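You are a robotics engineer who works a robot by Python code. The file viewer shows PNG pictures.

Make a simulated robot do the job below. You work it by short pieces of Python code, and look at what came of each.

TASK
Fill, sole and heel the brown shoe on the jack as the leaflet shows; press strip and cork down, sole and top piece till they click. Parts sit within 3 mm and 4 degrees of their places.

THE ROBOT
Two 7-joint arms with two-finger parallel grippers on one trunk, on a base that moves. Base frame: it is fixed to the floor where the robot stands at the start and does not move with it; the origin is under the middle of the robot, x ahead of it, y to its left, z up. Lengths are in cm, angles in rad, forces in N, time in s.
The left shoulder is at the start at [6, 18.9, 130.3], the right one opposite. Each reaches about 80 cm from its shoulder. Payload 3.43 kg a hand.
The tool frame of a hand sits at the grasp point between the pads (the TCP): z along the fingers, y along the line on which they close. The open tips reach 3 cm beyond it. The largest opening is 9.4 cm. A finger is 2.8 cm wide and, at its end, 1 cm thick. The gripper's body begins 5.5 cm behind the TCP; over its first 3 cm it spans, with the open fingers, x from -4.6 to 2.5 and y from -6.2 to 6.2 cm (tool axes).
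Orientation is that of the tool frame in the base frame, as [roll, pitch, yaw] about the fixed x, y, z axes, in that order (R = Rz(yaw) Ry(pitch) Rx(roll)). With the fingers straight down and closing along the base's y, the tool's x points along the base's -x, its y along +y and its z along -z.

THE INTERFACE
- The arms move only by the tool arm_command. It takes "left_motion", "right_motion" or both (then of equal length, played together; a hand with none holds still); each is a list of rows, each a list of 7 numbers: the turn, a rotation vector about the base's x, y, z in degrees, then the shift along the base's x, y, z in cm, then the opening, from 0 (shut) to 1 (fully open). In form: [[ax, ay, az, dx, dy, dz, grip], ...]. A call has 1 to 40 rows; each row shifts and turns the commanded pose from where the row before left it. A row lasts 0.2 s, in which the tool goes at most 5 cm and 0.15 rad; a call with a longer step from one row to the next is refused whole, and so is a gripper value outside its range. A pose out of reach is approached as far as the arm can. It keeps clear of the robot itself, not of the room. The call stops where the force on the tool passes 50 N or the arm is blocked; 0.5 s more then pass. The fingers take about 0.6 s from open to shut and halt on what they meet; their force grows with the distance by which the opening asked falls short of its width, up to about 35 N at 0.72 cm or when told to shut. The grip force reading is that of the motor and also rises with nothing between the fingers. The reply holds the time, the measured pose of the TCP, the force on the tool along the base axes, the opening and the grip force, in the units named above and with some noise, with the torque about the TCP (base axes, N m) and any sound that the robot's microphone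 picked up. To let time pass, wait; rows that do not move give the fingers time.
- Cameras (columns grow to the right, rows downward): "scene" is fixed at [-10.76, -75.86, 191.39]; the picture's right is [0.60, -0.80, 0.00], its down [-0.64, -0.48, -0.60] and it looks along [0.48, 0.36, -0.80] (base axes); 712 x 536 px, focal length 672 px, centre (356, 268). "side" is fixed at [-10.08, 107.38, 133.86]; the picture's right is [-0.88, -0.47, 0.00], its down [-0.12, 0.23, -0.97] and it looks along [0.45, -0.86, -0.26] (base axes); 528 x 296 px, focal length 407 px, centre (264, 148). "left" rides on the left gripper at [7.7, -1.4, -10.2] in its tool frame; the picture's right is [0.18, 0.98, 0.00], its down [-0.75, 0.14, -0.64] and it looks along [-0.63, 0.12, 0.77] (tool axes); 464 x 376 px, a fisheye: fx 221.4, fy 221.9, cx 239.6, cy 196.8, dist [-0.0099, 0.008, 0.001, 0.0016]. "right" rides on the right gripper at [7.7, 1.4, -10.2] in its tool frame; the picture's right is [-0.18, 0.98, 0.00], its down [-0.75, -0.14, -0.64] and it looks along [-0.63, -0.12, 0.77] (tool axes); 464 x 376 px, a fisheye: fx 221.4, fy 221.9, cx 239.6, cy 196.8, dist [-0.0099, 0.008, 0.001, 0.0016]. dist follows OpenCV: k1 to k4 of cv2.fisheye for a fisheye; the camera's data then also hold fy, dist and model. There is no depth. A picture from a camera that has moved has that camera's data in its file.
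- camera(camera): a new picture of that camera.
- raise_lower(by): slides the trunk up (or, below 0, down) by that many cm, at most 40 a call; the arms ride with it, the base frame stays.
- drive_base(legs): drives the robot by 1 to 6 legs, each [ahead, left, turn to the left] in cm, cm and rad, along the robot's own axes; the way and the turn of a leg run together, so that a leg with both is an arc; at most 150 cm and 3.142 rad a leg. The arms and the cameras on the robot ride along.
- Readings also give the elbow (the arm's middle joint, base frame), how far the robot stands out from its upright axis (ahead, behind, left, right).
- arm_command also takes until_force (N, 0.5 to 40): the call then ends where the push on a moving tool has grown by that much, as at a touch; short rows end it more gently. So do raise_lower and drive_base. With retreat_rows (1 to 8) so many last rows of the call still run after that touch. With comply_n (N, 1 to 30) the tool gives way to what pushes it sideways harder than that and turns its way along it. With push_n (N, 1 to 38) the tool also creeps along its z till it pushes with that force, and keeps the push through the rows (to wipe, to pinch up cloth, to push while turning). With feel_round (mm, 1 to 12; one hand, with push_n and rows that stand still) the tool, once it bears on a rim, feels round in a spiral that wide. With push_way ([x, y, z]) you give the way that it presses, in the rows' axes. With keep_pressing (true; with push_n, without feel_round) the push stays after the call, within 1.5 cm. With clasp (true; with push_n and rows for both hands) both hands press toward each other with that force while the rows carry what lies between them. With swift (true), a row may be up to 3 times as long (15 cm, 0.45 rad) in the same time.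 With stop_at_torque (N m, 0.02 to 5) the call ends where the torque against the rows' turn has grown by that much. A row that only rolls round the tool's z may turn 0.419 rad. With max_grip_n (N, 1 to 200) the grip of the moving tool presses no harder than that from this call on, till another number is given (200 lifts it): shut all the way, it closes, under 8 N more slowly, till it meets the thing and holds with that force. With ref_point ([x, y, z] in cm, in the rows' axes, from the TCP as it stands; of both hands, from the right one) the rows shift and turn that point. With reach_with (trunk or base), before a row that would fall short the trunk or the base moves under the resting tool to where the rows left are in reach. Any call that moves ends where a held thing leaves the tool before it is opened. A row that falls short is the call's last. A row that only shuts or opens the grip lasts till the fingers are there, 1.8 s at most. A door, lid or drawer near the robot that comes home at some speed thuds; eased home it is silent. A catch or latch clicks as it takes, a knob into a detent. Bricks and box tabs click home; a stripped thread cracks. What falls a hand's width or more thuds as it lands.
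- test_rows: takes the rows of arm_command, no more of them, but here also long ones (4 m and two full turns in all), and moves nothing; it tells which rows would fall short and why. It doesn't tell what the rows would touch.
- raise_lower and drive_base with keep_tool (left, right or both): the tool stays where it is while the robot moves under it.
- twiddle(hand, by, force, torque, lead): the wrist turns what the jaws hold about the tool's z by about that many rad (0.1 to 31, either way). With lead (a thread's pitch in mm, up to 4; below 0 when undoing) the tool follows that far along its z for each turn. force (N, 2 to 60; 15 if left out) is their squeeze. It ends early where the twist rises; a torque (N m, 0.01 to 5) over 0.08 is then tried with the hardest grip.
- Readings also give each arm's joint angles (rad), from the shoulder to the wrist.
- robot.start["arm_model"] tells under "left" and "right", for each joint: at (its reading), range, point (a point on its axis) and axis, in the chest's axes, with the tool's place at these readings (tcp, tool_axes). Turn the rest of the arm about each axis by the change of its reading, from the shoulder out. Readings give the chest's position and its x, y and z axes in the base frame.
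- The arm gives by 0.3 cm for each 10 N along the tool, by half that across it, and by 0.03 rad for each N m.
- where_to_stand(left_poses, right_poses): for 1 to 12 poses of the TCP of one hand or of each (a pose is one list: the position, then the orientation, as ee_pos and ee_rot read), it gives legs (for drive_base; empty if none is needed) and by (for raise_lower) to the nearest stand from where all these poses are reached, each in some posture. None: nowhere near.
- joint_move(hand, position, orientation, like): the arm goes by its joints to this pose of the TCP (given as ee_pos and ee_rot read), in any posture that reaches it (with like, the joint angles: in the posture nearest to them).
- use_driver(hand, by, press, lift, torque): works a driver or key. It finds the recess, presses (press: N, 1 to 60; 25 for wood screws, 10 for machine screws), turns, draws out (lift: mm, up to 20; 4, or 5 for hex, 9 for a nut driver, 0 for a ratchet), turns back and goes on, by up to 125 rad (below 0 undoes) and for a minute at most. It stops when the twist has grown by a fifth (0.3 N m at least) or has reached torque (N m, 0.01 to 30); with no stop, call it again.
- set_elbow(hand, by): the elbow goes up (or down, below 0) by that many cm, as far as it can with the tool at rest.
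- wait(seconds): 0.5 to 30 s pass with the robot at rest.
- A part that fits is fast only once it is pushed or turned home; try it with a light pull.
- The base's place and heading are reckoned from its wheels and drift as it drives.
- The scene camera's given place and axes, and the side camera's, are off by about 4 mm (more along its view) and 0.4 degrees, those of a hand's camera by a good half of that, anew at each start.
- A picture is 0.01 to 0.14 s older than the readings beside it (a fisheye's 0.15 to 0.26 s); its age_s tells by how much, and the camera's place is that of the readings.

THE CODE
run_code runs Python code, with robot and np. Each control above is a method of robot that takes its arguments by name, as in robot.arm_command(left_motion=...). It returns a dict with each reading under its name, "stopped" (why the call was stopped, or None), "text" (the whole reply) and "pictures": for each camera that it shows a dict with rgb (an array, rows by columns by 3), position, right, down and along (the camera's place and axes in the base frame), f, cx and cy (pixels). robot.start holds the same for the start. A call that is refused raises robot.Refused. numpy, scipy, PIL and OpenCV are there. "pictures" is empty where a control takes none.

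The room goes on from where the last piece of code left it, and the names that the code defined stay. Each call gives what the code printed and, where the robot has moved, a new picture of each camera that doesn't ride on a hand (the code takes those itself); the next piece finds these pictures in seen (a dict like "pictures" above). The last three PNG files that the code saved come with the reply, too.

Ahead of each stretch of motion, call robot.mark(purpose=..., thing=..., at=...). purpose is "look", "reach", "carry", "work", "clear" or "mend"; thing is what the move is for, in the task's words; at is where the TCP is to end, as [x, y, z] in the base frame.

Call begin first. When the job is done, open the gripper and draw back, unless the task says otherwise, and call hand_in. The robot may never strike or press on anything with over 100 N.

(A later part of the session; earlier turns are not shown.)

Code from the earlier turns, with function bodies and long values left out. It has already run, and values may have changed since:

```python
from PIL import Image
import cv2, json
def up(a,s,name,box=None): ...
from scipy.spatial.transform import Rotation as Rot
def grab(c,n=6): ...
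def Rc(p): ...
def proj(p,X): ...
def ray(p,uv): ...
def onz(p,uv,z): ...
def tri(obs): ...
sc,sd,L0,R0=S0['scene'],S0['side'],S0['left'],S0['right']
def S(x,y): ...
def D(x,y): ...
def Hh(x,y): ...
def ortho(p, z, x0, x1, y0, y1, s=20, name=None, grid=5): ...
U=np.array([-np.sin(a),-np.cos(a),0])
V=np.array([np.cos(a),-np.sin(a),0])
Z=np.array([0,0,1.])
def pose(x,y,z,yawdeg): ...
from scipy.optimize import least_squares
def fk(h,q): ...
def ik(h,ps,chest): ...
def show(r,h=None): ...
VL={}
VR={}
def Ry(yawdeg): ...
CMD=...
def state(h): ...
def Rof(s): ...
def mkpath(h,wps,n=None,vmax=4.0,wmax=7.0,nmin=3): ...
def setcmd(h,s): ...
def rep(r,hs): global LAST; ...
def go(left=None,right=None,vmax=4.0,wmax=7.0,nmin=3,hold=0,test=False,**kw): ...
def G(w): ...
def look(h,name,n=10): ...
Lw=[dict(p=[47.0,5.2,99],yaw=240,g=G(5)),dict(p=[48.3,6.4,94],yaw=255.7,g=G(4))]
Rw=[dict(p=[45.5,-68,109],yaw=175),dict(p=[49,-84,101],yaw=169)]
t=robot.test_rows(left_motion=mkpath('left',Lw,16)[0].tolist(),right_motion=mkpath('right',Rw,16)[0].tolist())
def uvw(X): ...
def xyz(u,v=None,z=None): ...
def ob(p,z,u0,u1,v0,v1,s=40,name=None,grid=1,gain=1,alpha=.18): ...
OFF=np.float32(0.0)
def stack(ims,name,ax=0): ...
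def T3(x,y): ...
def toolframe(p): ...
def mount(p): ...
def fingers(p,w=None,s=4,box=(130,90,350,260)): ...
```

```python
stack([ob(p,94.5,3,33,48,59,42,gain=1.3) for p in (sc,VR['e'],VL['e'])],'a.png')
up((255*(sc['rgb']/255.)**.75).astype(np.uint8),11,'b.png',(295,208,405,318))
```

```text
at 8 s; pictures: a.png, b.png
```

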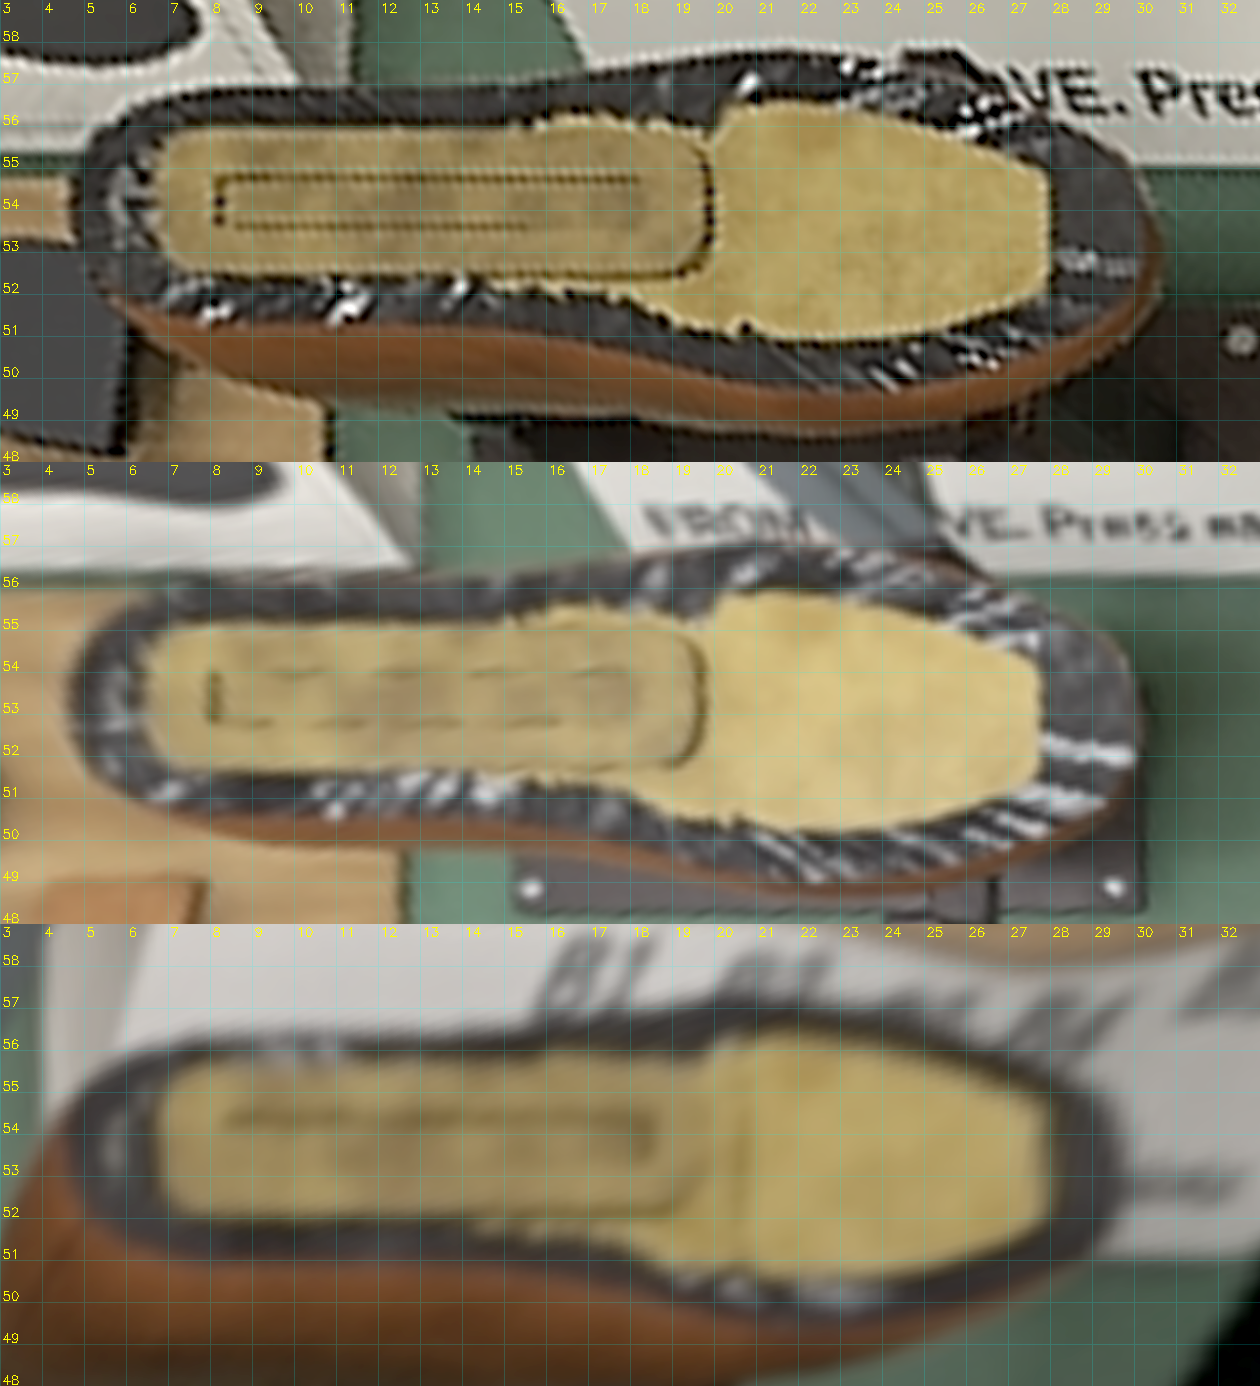

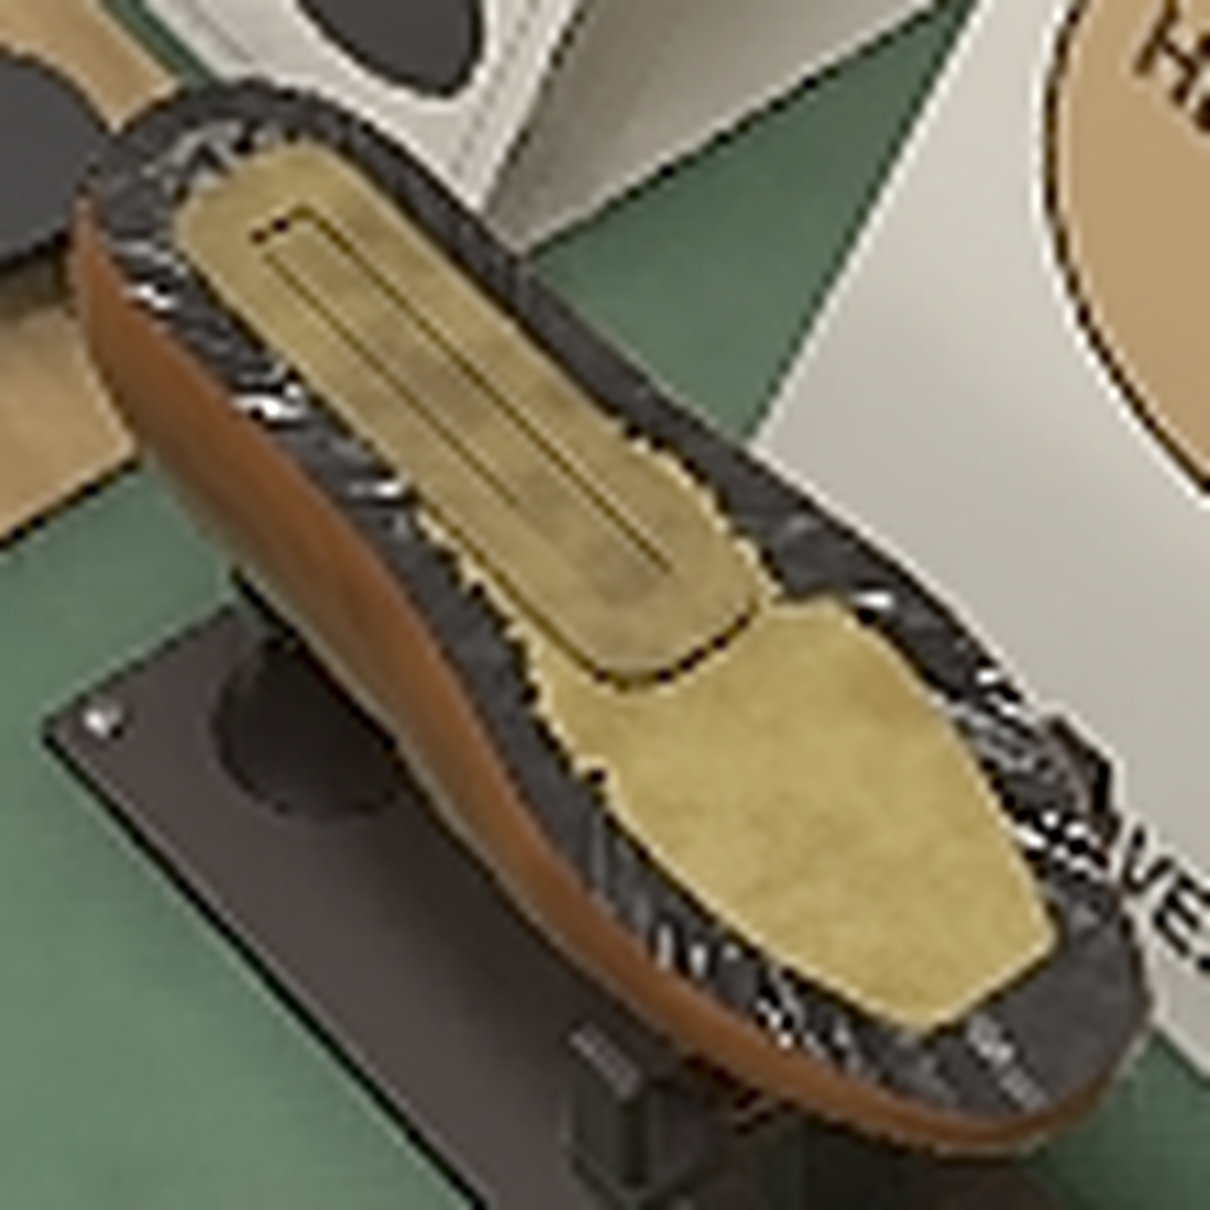

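```python
MT={'left':np.array([7.7,-1.4,-10.2]),'right':np.array([7.7,1.4,-10.2])}
def orth(M): u_,s_,vt=np.linalg.svd(M); return u_@vt
MR={'left':orth(mount(VL['s1'])[1]),'right':orth(mount(VR['h0'])[1])}
print(MR)
def camtool(h,p):
    R=Rc(p).T@MR[h]; return p['position']-R@MT[h],R
for h,D_ in (('left',{**VL,'0':L0}),('right',{**VR,'0':R0})):
    for k,p in D_.items():
        t,R=camtool(h,p); print(h,k,t.round(2),np.degrees(Rot.from_matrix(R).as_euler('xyz')).round(2))
print(LAST['chest position'],LAST['robot x, y, heading'],LAST['chest axes'])
for h in ('left','right'):
    p_,R_,_=fk(h,LAST[h+'_joint angles']); print(h,np.array(LAST['chest position'])+np.array(LAST['chest axes']).T@p_)
```

```text
{'left': array([[ 1.84143100e-01,  9.82899297e-01, -5.39128699e-04],
       [-7.52957219e-01,  1.40711565e-01, -6.42849657e-01],
       [-6.31780614e-01,  1.18782270e-01,  7.65992185e-01]]), 'right': array([[-0.18364813,  0.98299143,  0.00110447],
       [-0.75344674, -0.14004145, -0.64242229],
       [-0.63134093, -0.11881181,  0.76635004]])}
left d [ 38.23   1.9  123.95] [-1.7995e+02 -1.7000e-01 -1.7956e+02]
left e [ 38.08   2.05 113.83] [-1.7992e+02 -1.0000e-01 -1.7955e+02]
left s1 [48.1   6.57 93.99] [ 1.7997e+02  1.7000e-01 -1.0411e+02]
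left 0 [ 26.53  35.23 123.98] [-1.7992e+02 -1.1000e-01  1.7997e+02]
right d [ 43.45 -48.49 124.29] [ 1.7992e+02 -1.6000e-01 -1.7964e+02]
right e [ 43.48 -48.25 114.35] [ 1.7997e+02 -7.0000e-02 -1.7962e+02]
right h0 [ 48.86 -84.16 101.25] [-1.7997e+02 -1.7000e-01  1.6902e+02]
right 0 [ 31.53 -15.23 124.32] [ 1.7996e+02 -3.0000e-02  1.7997e+02]
[12.01, -33.47, 120.47] [11.77, -33.28, 0.006] [[1.0, 0.0073, -0.0014], [-0.0073, 1.0, 0.0003], [0.0014, -0.0003, 1.0]]
left [48.04319958  6.41703923 94.11291624]
right [ 48.81529571 -84.28055834 101.16170094]
at 8 s; pictures: none, as the robot has not moved
```

```python
def fused(h,p=None):
    p=p or robot.camera(camera=h)['pictures'][h]
    t,R=camtool(h,p); return (t+np.array(LAST[h+'_ee_pos']))/2
def cur(h): return uvw(CMD[h]['p'])
# correct bookkeeping offset
CMD['left']['p']=np.array([48.09,6.5,94.0]); CMD['right']['p']=np.array([48.85,-84.22,101.2])
robot.mark(purpose='reach',thing='shank',at=xyz(-19.2,45.3,85).round(1).tolist())
r=go([dict(p=xyz(-19.2,45.3,87.0),g=G(2.2))],vmax=2.5)
p=look('left','s2'); print(uvw(fused('left',p)))
Image.fromarray(fingers(p,s=6,box=(130,40,350,250))).save('b.png')
stack([ob(p,82.0,-30,-10,41,50,60) for p in (VL['s1'],VL['s2'])],'a.png')
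```

```text
t 9.7 stopped None
  left pos [48.79, 7.5, 86.93] cmd [48.64  7.42 87.  ] roterr [ 0.17 -0.01 -0.09] F [-0.2, -0.4, 0.0] T [-0.01, 0.01, 0.0] w 2.2 gf 0.1 q [0.609, 0.906, 0.281, 1.731, -0.014, 0.222, 0.719]
  >> left joints allow a turn about the tool's z of: [3.665, -2.269]
[-19.33018894  45.43732512  86.9195058 ]
at 10 s; pictures: scene, side, b.png, a.png
```

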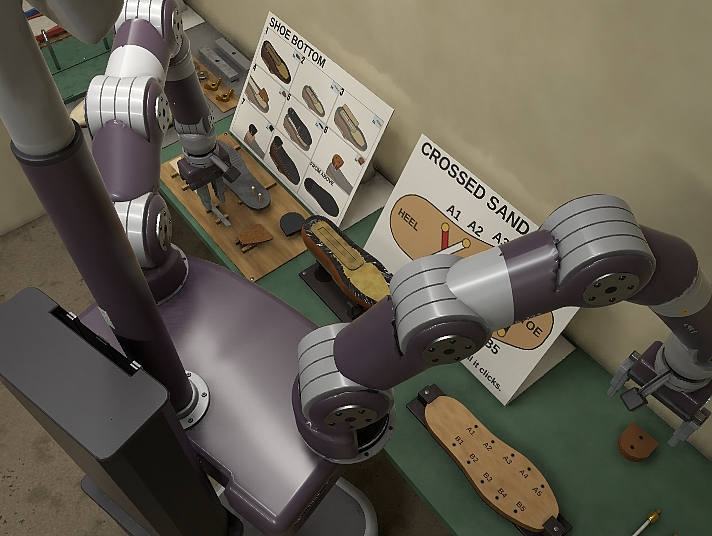

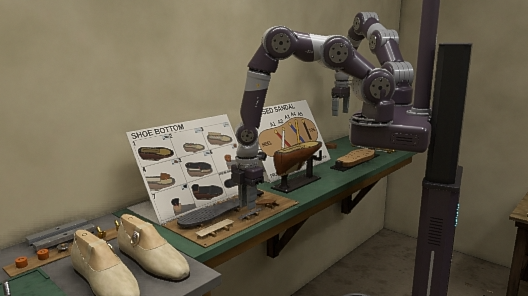

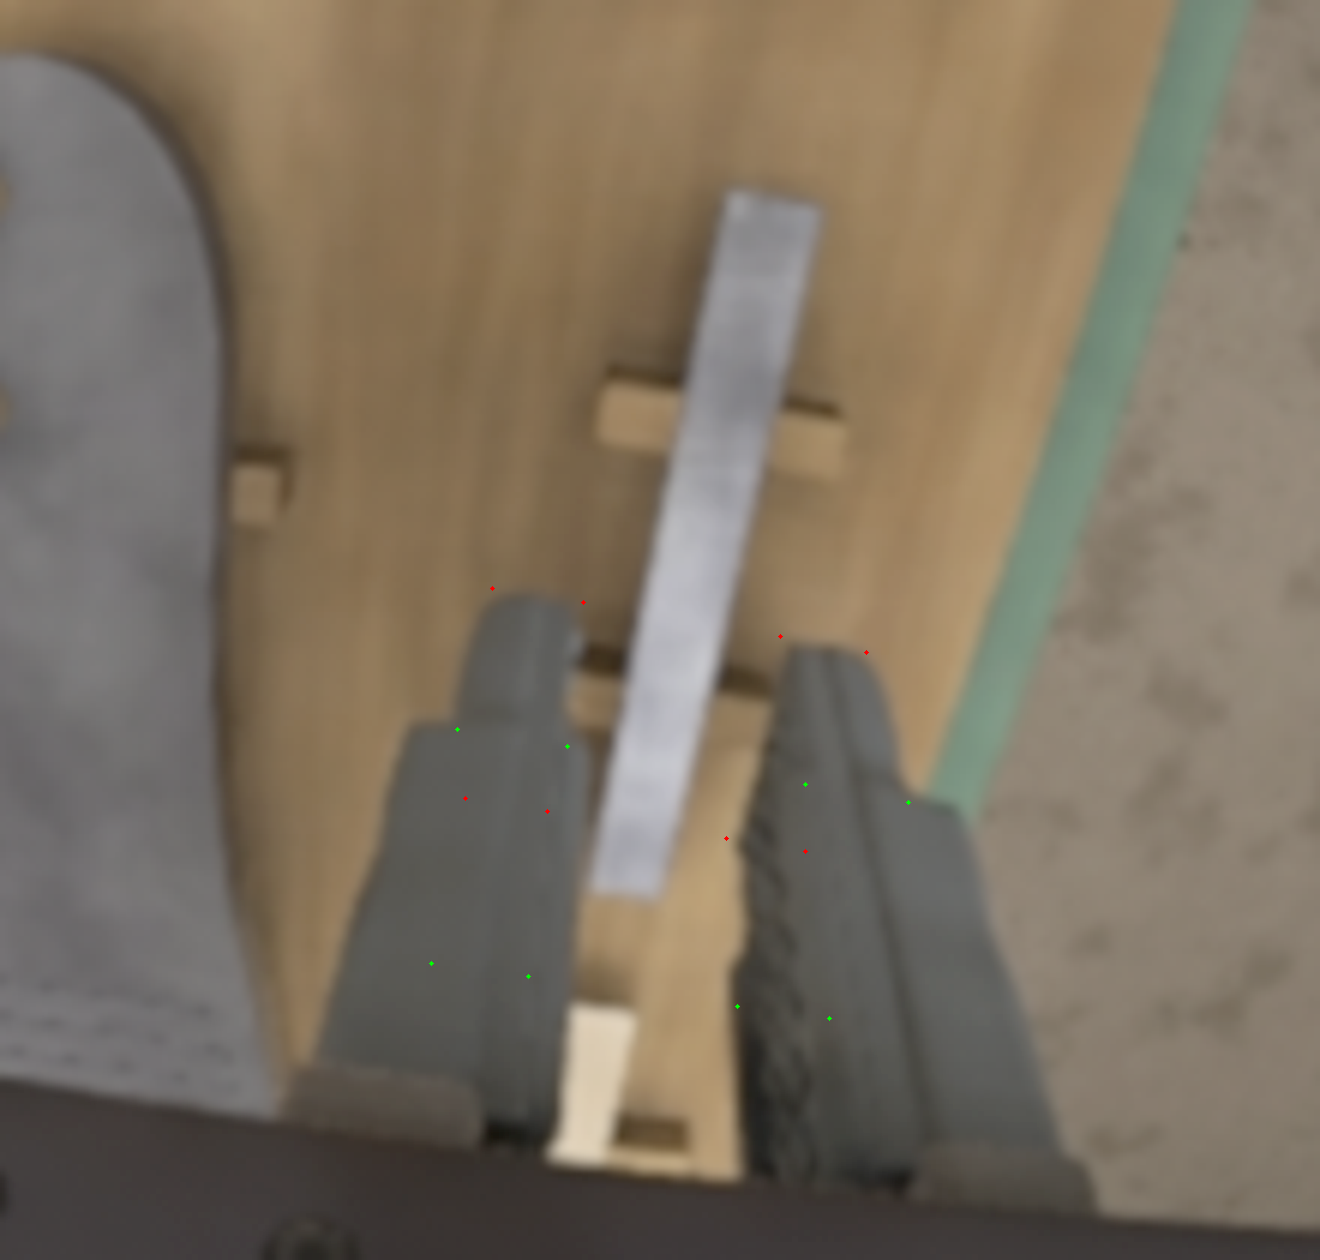

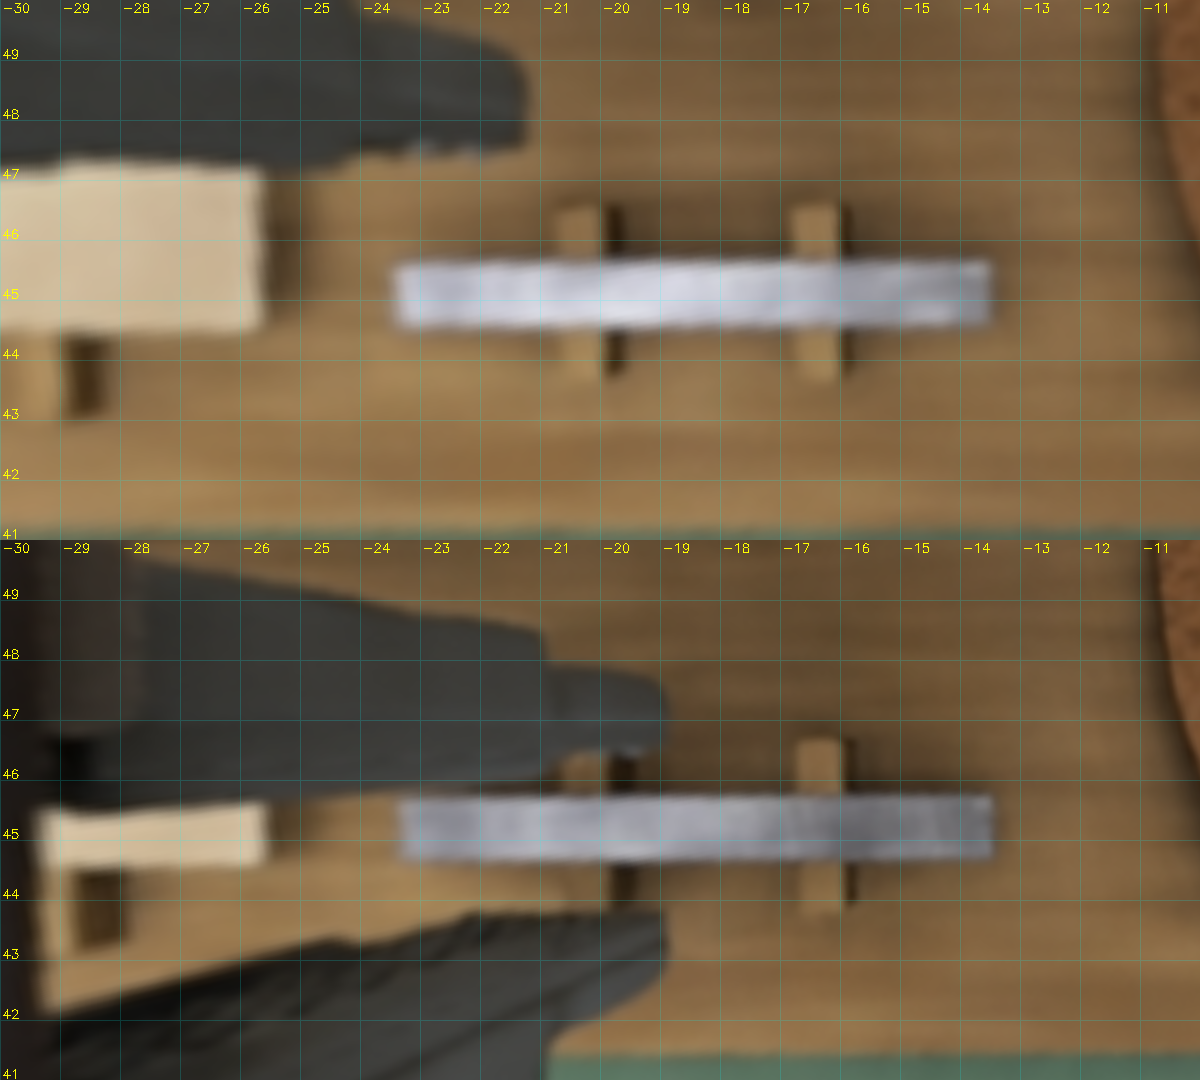

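```python
def tcam(h,p,dt=(0,0,0),dr=(0,0,0)):
    q=dict(p); Rm=Rot.from_rotvec(np.radians(dr)).as_matrix(); M=MR[h]@Rm.T
    q['position']=MT[h]+np.array(dt); q['right'],q['down'],q['along']=M; return q
def fface(h,p,w,sg,x=1.4,dt=(0,0,0),s=60):
    ys=np.arange(-.8,2.2,1/s); zs=np.arange(3.8,-3,-1/s); Ym,Zm=np.meshgrid(ys,zs)
    uv=proj(tcam(h,p,dt),np.stack([np.full_like(Ym,x),sg*(w/2+Ym),Zm],-1)).astype(np.float32)
    im=cv2.remap(p['rgb'],uv[...,0],uv[...,1],cv2.INTER_CUBIC); im=np.ascontiguousarray((255*(im/255.)**.6).astype(np.uint8))
    ov=im.copy()
    for y in (0,1): c=int((y+.8)*s); cv2.line(ov,(c,0),(c,im.shape[0]),(255,0,0),1)
    for z in (3,0): c=int((3.8-z)*s); cv2.line(ov,(0,c),(im.shape[1],c),(255,0,0),1)
    return cv2.addWeighted(im,.6,ov,.4,0)
rows=[np.concatenate([fface('left',p,w,sg,s=90) for p,w in ((L0,9.4),(VL['e'],9.4),(VL['s1'],4.0),(VL['s2'],2.2))],1) for sg in (1,-1)]
stack(rows,'a.png')
```

```text
at 10 s; pictures: a.png
```

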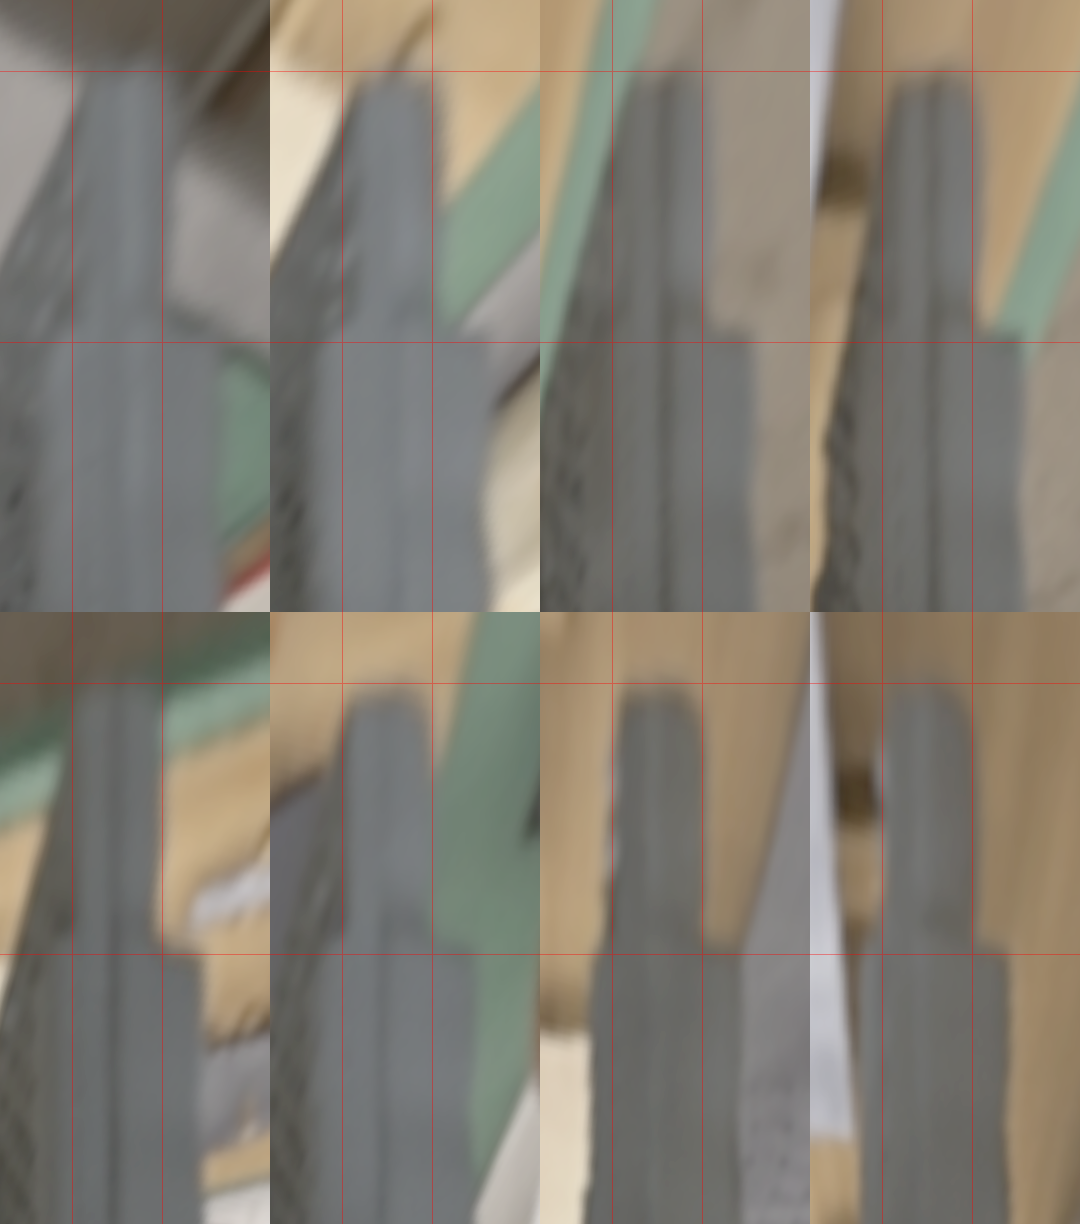

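```python
from scipy.ndimage import gaussian_filter, map_coordinates
VIEWS={}
def addview(name,p,h=None,t=None):
    if h:
        t0,R=camtool(h,p)
        if 'ee' in p:
            t0=(t0+p['ee'])/2; R=orth(R+Rot.from_euler('xyz',p['eerot']).as_matrix())
        if t is not None: t0=t
        VIEWS[name]=dict(p=p,h=h,t=t0,R=R,x=np.zeros(6),sig=(.06,.07))
    else: VIEWS[name]=dict(p=p,h=None,x=np.zeros(6),sig=(.8,.6))
MX={'left':np.zeros(6),'right':np.zeros(6)}
def vtool(n,x=None):
    v=VIEWS[n]; x=v['x'] if x is None else x
    return v['t']+x[:3],Rot.from_rotvec(np.radians(x[3:])).as_matrix()@v['R']
def cam(n,x=None,mx=None):
    v=VIEWS[n]; q=dict(v['p']); x=v['x'] if x is None else x
    if v['h']:
        h=v['h']; m=MX[h] if mx is None else mx; t,R=vtool(n,x)
        q['position']=t+R@(MT[h]+m[:3]); M=MR[h]@Rot.from_rotvec(np.radians(m[3:])).as_matrix().T@R.T
    else:
        q['position']=v['p']['position']+x[:3]; M=orth(Rc(v['p']))@Rot.from_rotvec(np.radians(x[3:])).as_matrix().T
    q['right'],q['down'],q['along']=M; return q
for k in ('d','e','s1','s2'): addview(k,VL[k],'left')
for k in ('d','e','h0'): addview('r'+k,VR[k],'right')
addview('sc',sc)
def patch(q,c,r,s=16,blur=0,slope=(0,0)):
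    g=np.arange(-r,r+1e-6,1/s); Um,Vm=np.meshgrid(g,g)
    uv=proj(q,xyz(c[0]+Um,c[1]+Vm,c[2]+slope[0]*Um+slope[1]*Vm)).astype(np.float32)
    im=cv2.remap(q['rgb'].astype(np.float32),uv[...,0],uv[...,1],cv2.INTER_CUBIC)
    return gaussian_filter(im,(blur*s,blur*s,0)) if blur>0 else im
def res(q,c):
    k=1.25 if q['f']<300 and q is not None else .55
    return k*np.linalg.norm(xyz(c)-q['position'])/q['f']
def match(ref,n,c,r,sr=.5):
    qa,qb=cam(ref),cam(n); ra,rb=res(qa,c),res(qb,c); s=24
    A=patch(qa,c,r,s,np.sqrt(max(rb**2-ra**2,0))); B=patch(qb,c,r+sr,s,np.sqrt(max(ra**2-rb**2,0)))
    M=cv2.matchTemplate(B,A,cv2.TM_CCOEFF_NORMED); i,j=np.unravel_index(M.argmax(),M.shape)
    if i in(0,M.shape[0]-1) or j in(0,M.shape[1]-1): return None,M.max()
    di=.5*(M[i-1,j]-M[i+1,j])/(M[i-1,j]-2*M[i,j]+M[i+1,j]); dj=.5*(M[i,j-1]-M[i,j+1])/(M[i,j-1]-2*M[i,j]+M[i,j+1])
    d=np.array([j+dj-(M.shape[1]-1)/2,i+di-(M.shape[0]-1)/2,0])/s
    return proj(qb,xyz(c+d)),M.max()
PTS={}; OBS={}
def addpt(name,c,ref,views,r=.8,sr=.5,thr=.8,quiet=False):
    c=np.array(c,float); PTS[name]=c; OBS[name]={ref:proj(cam(ref),xyz(c))}; META[name]=(ref,list(views),r); o=[]
    for n in views:
        uv,sc_=match(ref,n,c,r,sr)
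        if uv is not None and sc_>thr: OBS[name][n]=uv
        o.append('%s:%.2f%s'%(n,sc_,'' if n in OBS[name] else 'X'))
    if not quiet: print(name,*o)
META={}
def BA(verbose=True,only=None):
    vn=list(VIEWS); pn=[k for k in PTS if len(OBS[k])>1]
    x0=np.r_[MX['left'],MX['right'],np.concatenate([VIEWS[n]['x'] for n in vn]),np.concatenate([PTS[k] for k in pn])]
    idx={n:[i for i,k in enumerate(pn) if n in OBS[k]] for n in vn}
    ob_={n:np.array([OBS[pn[i]][n] for i in idx[n]]) for n in vn}
    def f(x,det=False):
        m={'left':x[:6],'right':x[6:12]}; X=xyz(*x[12+6*len(vn):].reshape(-1,3).T); out=[]; D_={}
        for h in m: out.append(np.r_[(m[h][:3]-MP[h])/MS[h],m[h][3:]/.25])
        for j,n in enumerate(vn):
            xv=x[12+6*j:18+6*j]; v=VIEWS[n]; out.append(np.r_[xv[:3]/v['sig'][0],xv[3:]/v['sig'][1]])
            if idx[n]:
                e=proj(cam(n,xv,m.get(v['h'])),X[idx[n]])-ob_[n]; D_[n]=e; e=e.ravel()/.3
                out.append(np.sign(e)*np.sqrt(2*2.25*(np.sqrt(1+e*e/2.25)-1)))
        return D_ if det else np.concatenate(out)
    r=least_squares(f,x0,method='lm' ); x=r.x; C=np.sqrt(np.diag(np.linalg.pinv(r.jac.T@r.jac)))
    MX['left'],MX['right']=x[:6],x[6:12]
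    for j,n in enumerate(vn): VIEWS[n]['x']=x[12+6*j:18+6*j]
    o=12+6*len(vn); D_=f(x,True)
    for i,k in enumerate(pn): PTS[k]=x[o+3*i:o+3*i+3]
    if verbose:
        print('mount',{h:MX[h].round(2) for h in MX})
        print({n:(round(float(np.sqrt((D_[n]**2).mean())),2),VIEWS[n]['x'].round(2).tolist()) for n in D_ if only is None or n in only})
        for i,k in enumerate(pn):
            if only is None or any(n in OBS[k] for n in only):
                print(k,PTS[k].round(2),'+-',C[o+3*i+2].round(2),'n',len(OBS[k]),'maxres',max((round(float(np.linalg.norm(D_[n][idx[n].index(i)])),1),n) for n in OBS[k]))
MP={'left':np.array([0,-.04,0]),'right':np.zeros(3)}; MS={'left':np.array([.1,.05,.1]),'right':np.array([.2,.2,.2])}
addpt('shR',(-13.5,45.2,82.0),'s2',['s1','e','d','sc'],r=.9)
addpt('shL',(-23.4,45.1,82.0),'s1',['e','d','sc'],r=.9)
addpt('shL2',(-23.4,45.0,82.0),'s2',['s1'],r=.5)
addpt('railR',(-16.35,45.2,81.9),'s2',['s1','e'],r=1.5)
addpt('railL',(-20.3,45.1,81.9),'s1',['e'],r=1.5)
addpt('stC',(-25.7,44.6,82.1),'s1',['s2','e','d','sc'],r=.7)
X=uvw(onz(cam('s1'),T3(445,227),85.0)); addpt('peg1',X,'s1',['e','d','sc'],r=.6,thr=.6)
X=uvw(onz(cam('s1'),T3(442,308),85.0)); addpt('peg2',X,'s1',['e','d','sc'],r=.6,thr=.6)
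X=uvw(onz(cam('e'),Hh(434,207),81.2)); addpt('bs1',X,'e',['d','sc','re','rd'],r=.8,thr=.6,sr=.8)
X=uvw(onz(cam('e'),Hh(345,285),81.5)); addpt('js1',X,'e',['d','sc','re','rd'],r=.7,thr=.6,sr=.8)
X=uvw(onz(cam('e'),Hh(168,231),81.5)); addpt('js2',X,'e',['d','sc','re','rd'],r=.7,thr=.6,sr=.8)
X=uvw(onz(cam('s1'),T3(565,320),81.9)); addpt('srail',X,'s2',['s1'],r=.7)
X=uvw(onz(cam('s1'),T3(480,168),82.6)); addpt('soleheel',X+[-.7,0,0],'s1',['s2','e','d'],r=2.2)
X=uvw(onz(cam('s1'),T3(595,115),82.4)); addpt('corkc1',X,'s1',['e','d','sc'],r=1.0)
X=uvw(onz(cam('s1'),T3(795,100),82.4)); addpt('corkc2',X,'s1',['e','d','sc'],r=1.0)
BA()
```

```text
shR s1:0.93 e:0.82 d:0.80X sc:0.68X
shL e:0.97 d:0.99 sc:0.88
shL2 s1:0.94
railR s1:0.97 e:0.88
railL e:0.93
stC s2:0.99 e:0.98 d:0.99 sc:0.97
peg1 e:0.97 d:0.94 sc:0.92
peg2 e:0.93 d:0.93 sc:0.91
bs1 d:0.96 sc:0.87 re:0.75 rd:0.78X
js1 d:0.99 sc:0.87 re:0.91 rd:0.87X
js2 d:0.98 sc:0.80X re:0.95 rd:0.75X
srail s1:0.94
soleheel s2:0.88 e:0.86 d:0.92
corkc1 e:0.94X d:0.97 sc:0.76X
corkc2 e:0.47X d:0.42X sc:0.27X
mount {'left': array([-0.01, -0.02, -0.  , -0.26, -0.12,  0.19]), 'right': array([-0.23, -0.01, -0.01,  0.01, -0.25,  0.09])}
{'d': (0.1, [-0.04, 0.05, -0.01, 0.04, 0.04, 0.02]), 'e': (0.18, [0.05, -0.05, 0.04, -0.03, -0.05, -0.03]), 's1': (0.14, [0.03, -0.03, 0.03, -0.03, -0.01, 0.02]), 's2': (0.15, [-0.07, 0.03, -0.05, 0.03, 0.01, -0.03]), 're': (0.09, [0.02, -0.0, 0.0, -0.0, -0.01, -0.01]), 'sc': (0.07, [0.04, 0.36, -0.42, -0.0, 0.03, 0.05])}
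shR [-13.52  45.11  82.19] +- 0.2 n 3 maxres (0.3, 's1')
shL [-23.53  45.1   81.92] +- 0.18 n 4 maxres (0.2, 'd')
shL2 [-23.62  44.9   81.79] +- 0.32 n 2 maxres (0.2, 's1')
railR [-16.39  45.1   81.95] +- 0.21 n 3 maxres (0.4, 'e')
railL [-20.33  45.09  81.95] +- 0.22 n 2 maxres (0.1, 's1')
stC [-25.84  44.58  81.98] +- 0.16 n 5 maxres (0.2, 's1')
peg1 [-14.24  53.85  85.01] +- 0.21 n 4 maxres (0.1, 'e')
peg2 [-16.81  53.86  85.07] +- 0.22 n 4 maxres (0.2, 'e')
bs1 [ 0.5 41.5 80.6] +- 0.22 n 4 maxres (0.1, 'sc')
js1 [ 6.04 50.54 80.82] +- 0.22 n 4 maxres (0.2, 'e')
js2 [26.1  50.54 80.75] +- 0.25 n 3 maxres (0.2, 'e')
srail [-18.22  50.52  81.15] +- 0.56 n 2 maxres (0.5, 's1')
soleheel [-13.14  53.1   84.38] +- 0.29 n 4 maxres (0.6, 'e')
corkc1 [-10.68  50.48  80.93] +- 0.45 n 2 maxres (0.1, 'd')
at 10 s; pictures: none, as the robot has not moved
```

```python
t,R=vtool('s2'); print(uvw(t),cur('left'))
d=np.array([-18.36,45.13,84.6])-uvw(t)
tg=cur('left')+d
robot.mark(purpose='reach',thing='shank',at=xyz(tg).round(1).tolist())
r=go([dict(p=xyz(tg+[0,0,.9])),dict(p=xyz(tg))],vmax=.6,until_force=4)
p=look('left','s3'); print(uvw(fused('left',p)))
Image.fromarray(fingers(p,s=6,box=(130,40,350,250))).save('b.png')
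```

```text
[-19.33997058  45.36527039  86.86868054] [-19.2  45.3  87. ]
t 11.4 stopped None
  left pos [48.24, 6.53, 84.74] cmd [48.17  6.52 84.73] roterr [ 0.29 -0.04 -0.09] F [0.1, 0.3, 0.2] T [-0.01, -0.01, 0.02] w 2.2 gf 0.0 q [0.595, 0.946, 0.311, 1.723, -0.021, 0.159, 0.737]
  >> left joints allow a turn about the tool's z of: [3.665, -2.269]
[-18.24122148  45.09621975  84.73447297]
at 11 s; pictures: scene, side, b.png
```

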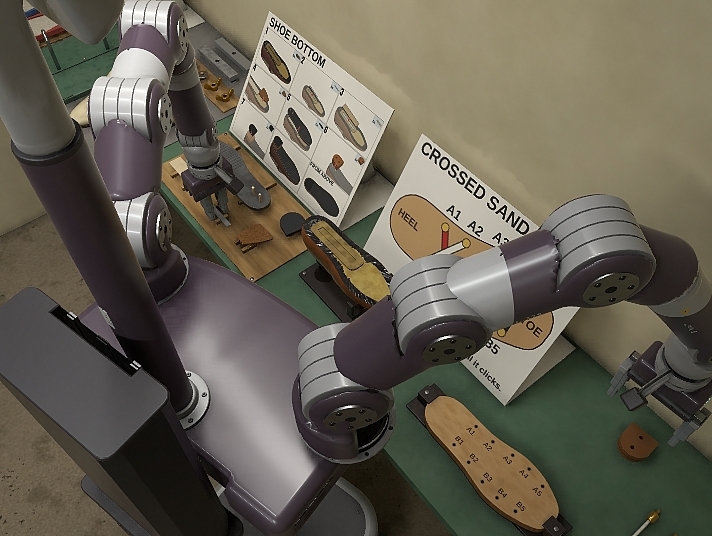

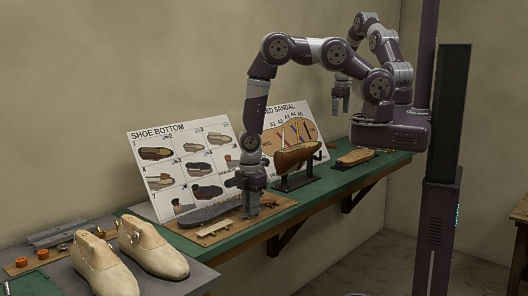

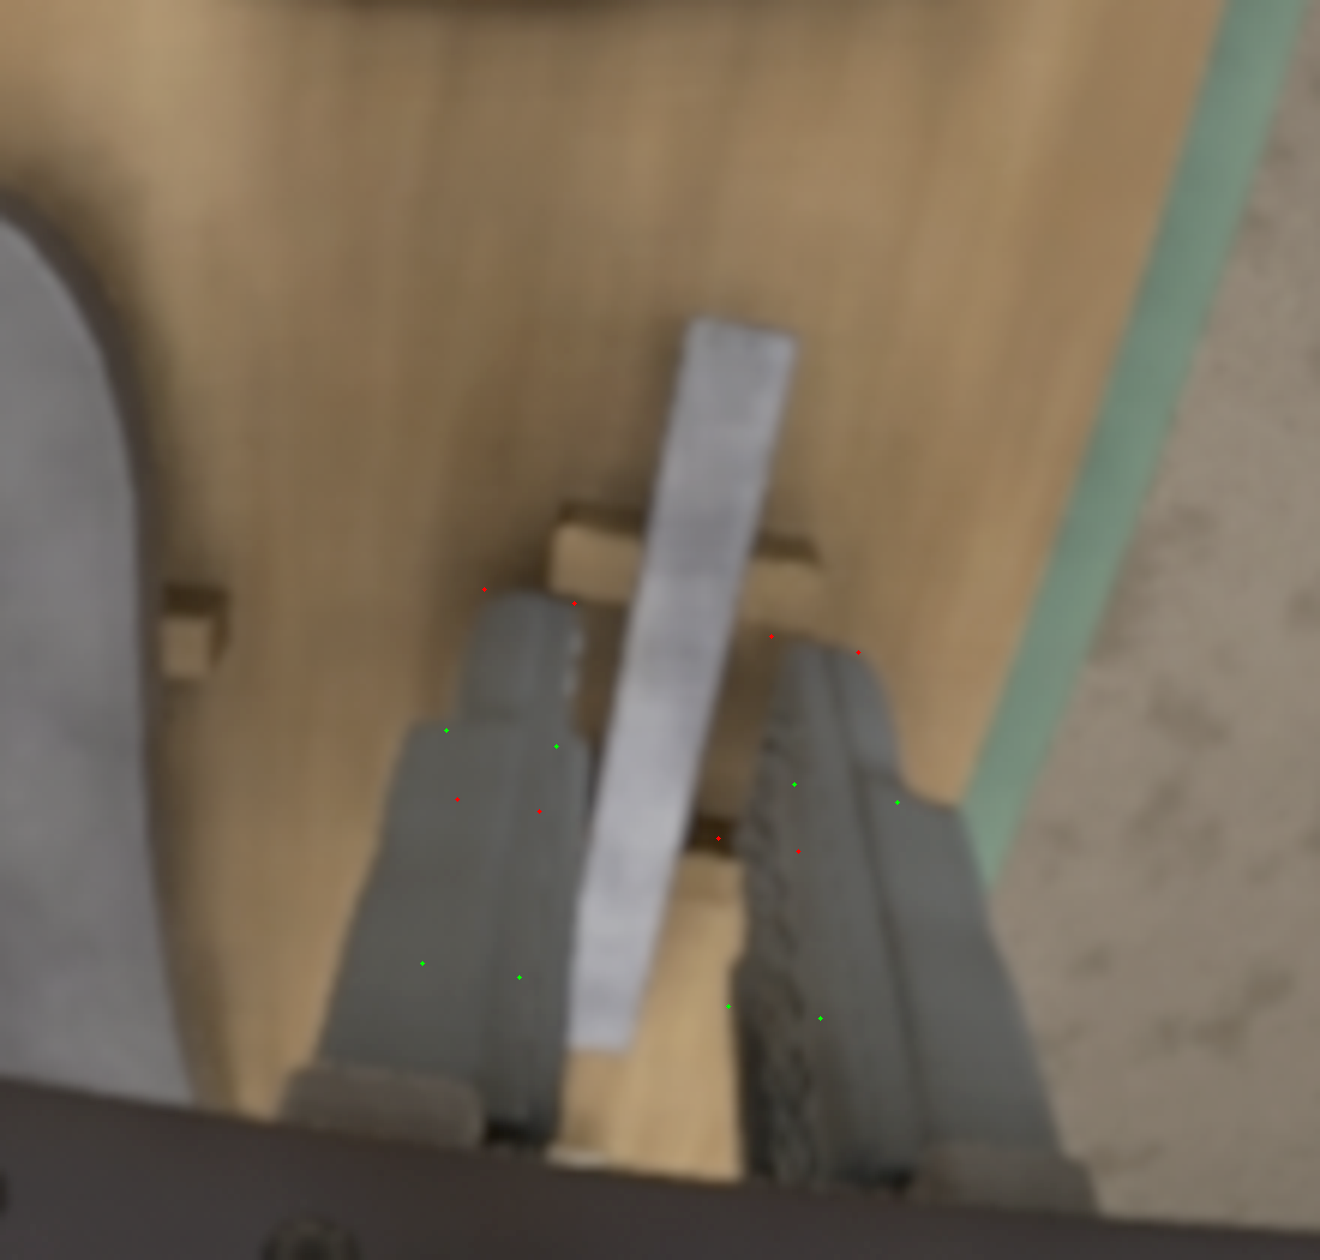

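```python
addview('s3',VL['s3'],'left')
def addobs(n,names,sr=.5,thr=.8):
    o=[]
    for k in names:
        ref,vs,r_=META[k]; uv,s_=match(ref,n,PTS[k],r_,sr)
        if uv is not None and s_>thr:
            # keep the reference ray consistent
            OBS[k][n]=uv+ (OBS[k][ref]-proj(cam(ref),xyz(PTS[k])))*0
        o.append('%s:%.2f%s'%(k,s_,'' if n in OBS[k] else 'X'))
    print(n,*o)
del OBS['soleheel'],PTS['soleheel']
addobs('s3',['shR','railR','srail'])
addpt('shL3',(-23.55,44.8,81.95),'s3',['s2','s1'],r=.45,sr=.3)
addpt('wood1',(-13.0,48.3,80.5),'s2',['s3','s1'],r=1.2,sr=.4)
X=uvw(onz(cam('s3'),(130+165/6,40+650/6),81.8)); print(X)
BA(only=['s3'])
t,R=vtool('s3'); print(uvw(t),[ (R.T@(xyz(PTS[k])-t)).round(2) for k in ('shR','shL','railR')])
stack([ob(cam(n),82.0,-26,-12,42.5,48,90) for n in ('s2','s3')],'a.png')
```

```text
s3 shR:0.98 railR:0.89 srail:0.96
shL3 s2:0.97 s1:0.87X
wood1 s3:0.37X s1:0.83
[-18.15011168  50.82904711  81.8       ]
mount {'left': array([-0.03, -0.02, -0.01, -0.29,  0.01,  0.18]), 'right': array([-0.2 , -0.05,  0.02,  0.06, -0.2 ,  0.09])}
{'s3': (0.09, [0.01, 0.0, 0.02, 0.0, -0.0, 0.02])}
shR [-13.54  45.09  81.97] +- 0.2 n 4 maxres (0.3, 's1')
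railR [-16.46  45.07  81.66] +- 0.19 n 4 maxres (0.4, 'e')
srail [-18.02  50.41  81.62] +- 0.25 n 3 maxres (0.6, 's1')
shL3 [-23.78  44.76  81.72] +- 0.34 n 2 maxres (0.2, 's3')
[-18.24537278  45.10915103  84.7568577 ] [array([4.72, 0.02, 2.76]), array([-5.31,  0.05,  3.02]), array([1.8 , 0.03, 3.09])]
at 11 s; pictures: a.png
```

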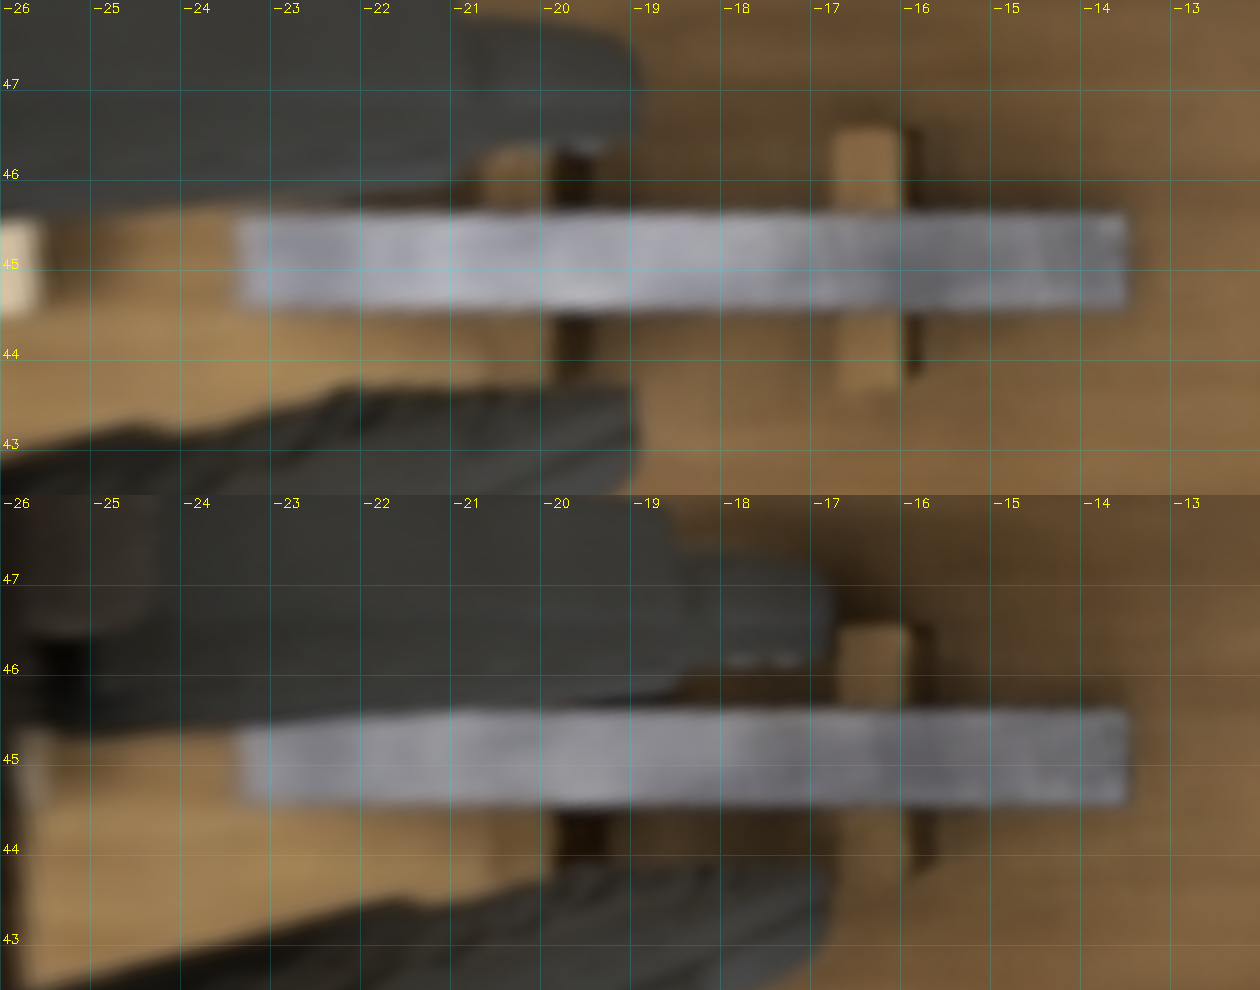

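```python
tg=cur('left')+[-.12,0,-.35]
robot.mark(purpose='reach',thing='shank',at=xyz(tg).round(1).tolist())
r=go([dict(p=xyz(tg))],vmax=.3,nmin=2,until_force=3)
def grip(h,w,hold=1,**kw):
    r=robot.arm_command(**{h+'_motion':[[0,0,0,0,0,0,G(w)]]*hold},**kw); CMD[h]['g']=G(w); rep(r,[h]); return r
if not r['stopped']:
    r=grip('left',0,max_grip_n=14)
p=look('left','s4'); print(uvw(fused('left',p)))
Image.fromarray(fingers(p,s=6,box=(130,40,350,250))).save('b.png')
```

```text
t 12.0 stopped None
  left pos [48.28, 6.61, 84.64] cmd [48.2   6.64 84.38] roterr [ 0.17 -0.01 -0.09] F [1.1, -0.6, 2.0] T [-0.08, 0.0, -0.01] w 2.2 gf 0.2 q [0.599, 0.951, 0.311, 1.717, -0.014, 0.161, 0.73]
  >> left joints allow a turn about the tool's z of: [3.665, -2.269]
t 13.5 stopped None
  left pos [48.32, 6.66, 84.43] cmd [48.2   6.64 84.38] roterr [ 0.09  0.13 -0.09] F [-0.8, 0.3, -0.3] T [0.0, 0.01, -0.02] w 1.01 gf 16.1 q [0.599, 0.956, 0.309, 1.71, -0.01, 0.166, 0.724]
  >> left joints allow a turn about the tool's z of: [3.665, -2.269]
[-18.42650731  45.11877824  84.49038558]
at 13 s; pictures: scene, side, b.png
```

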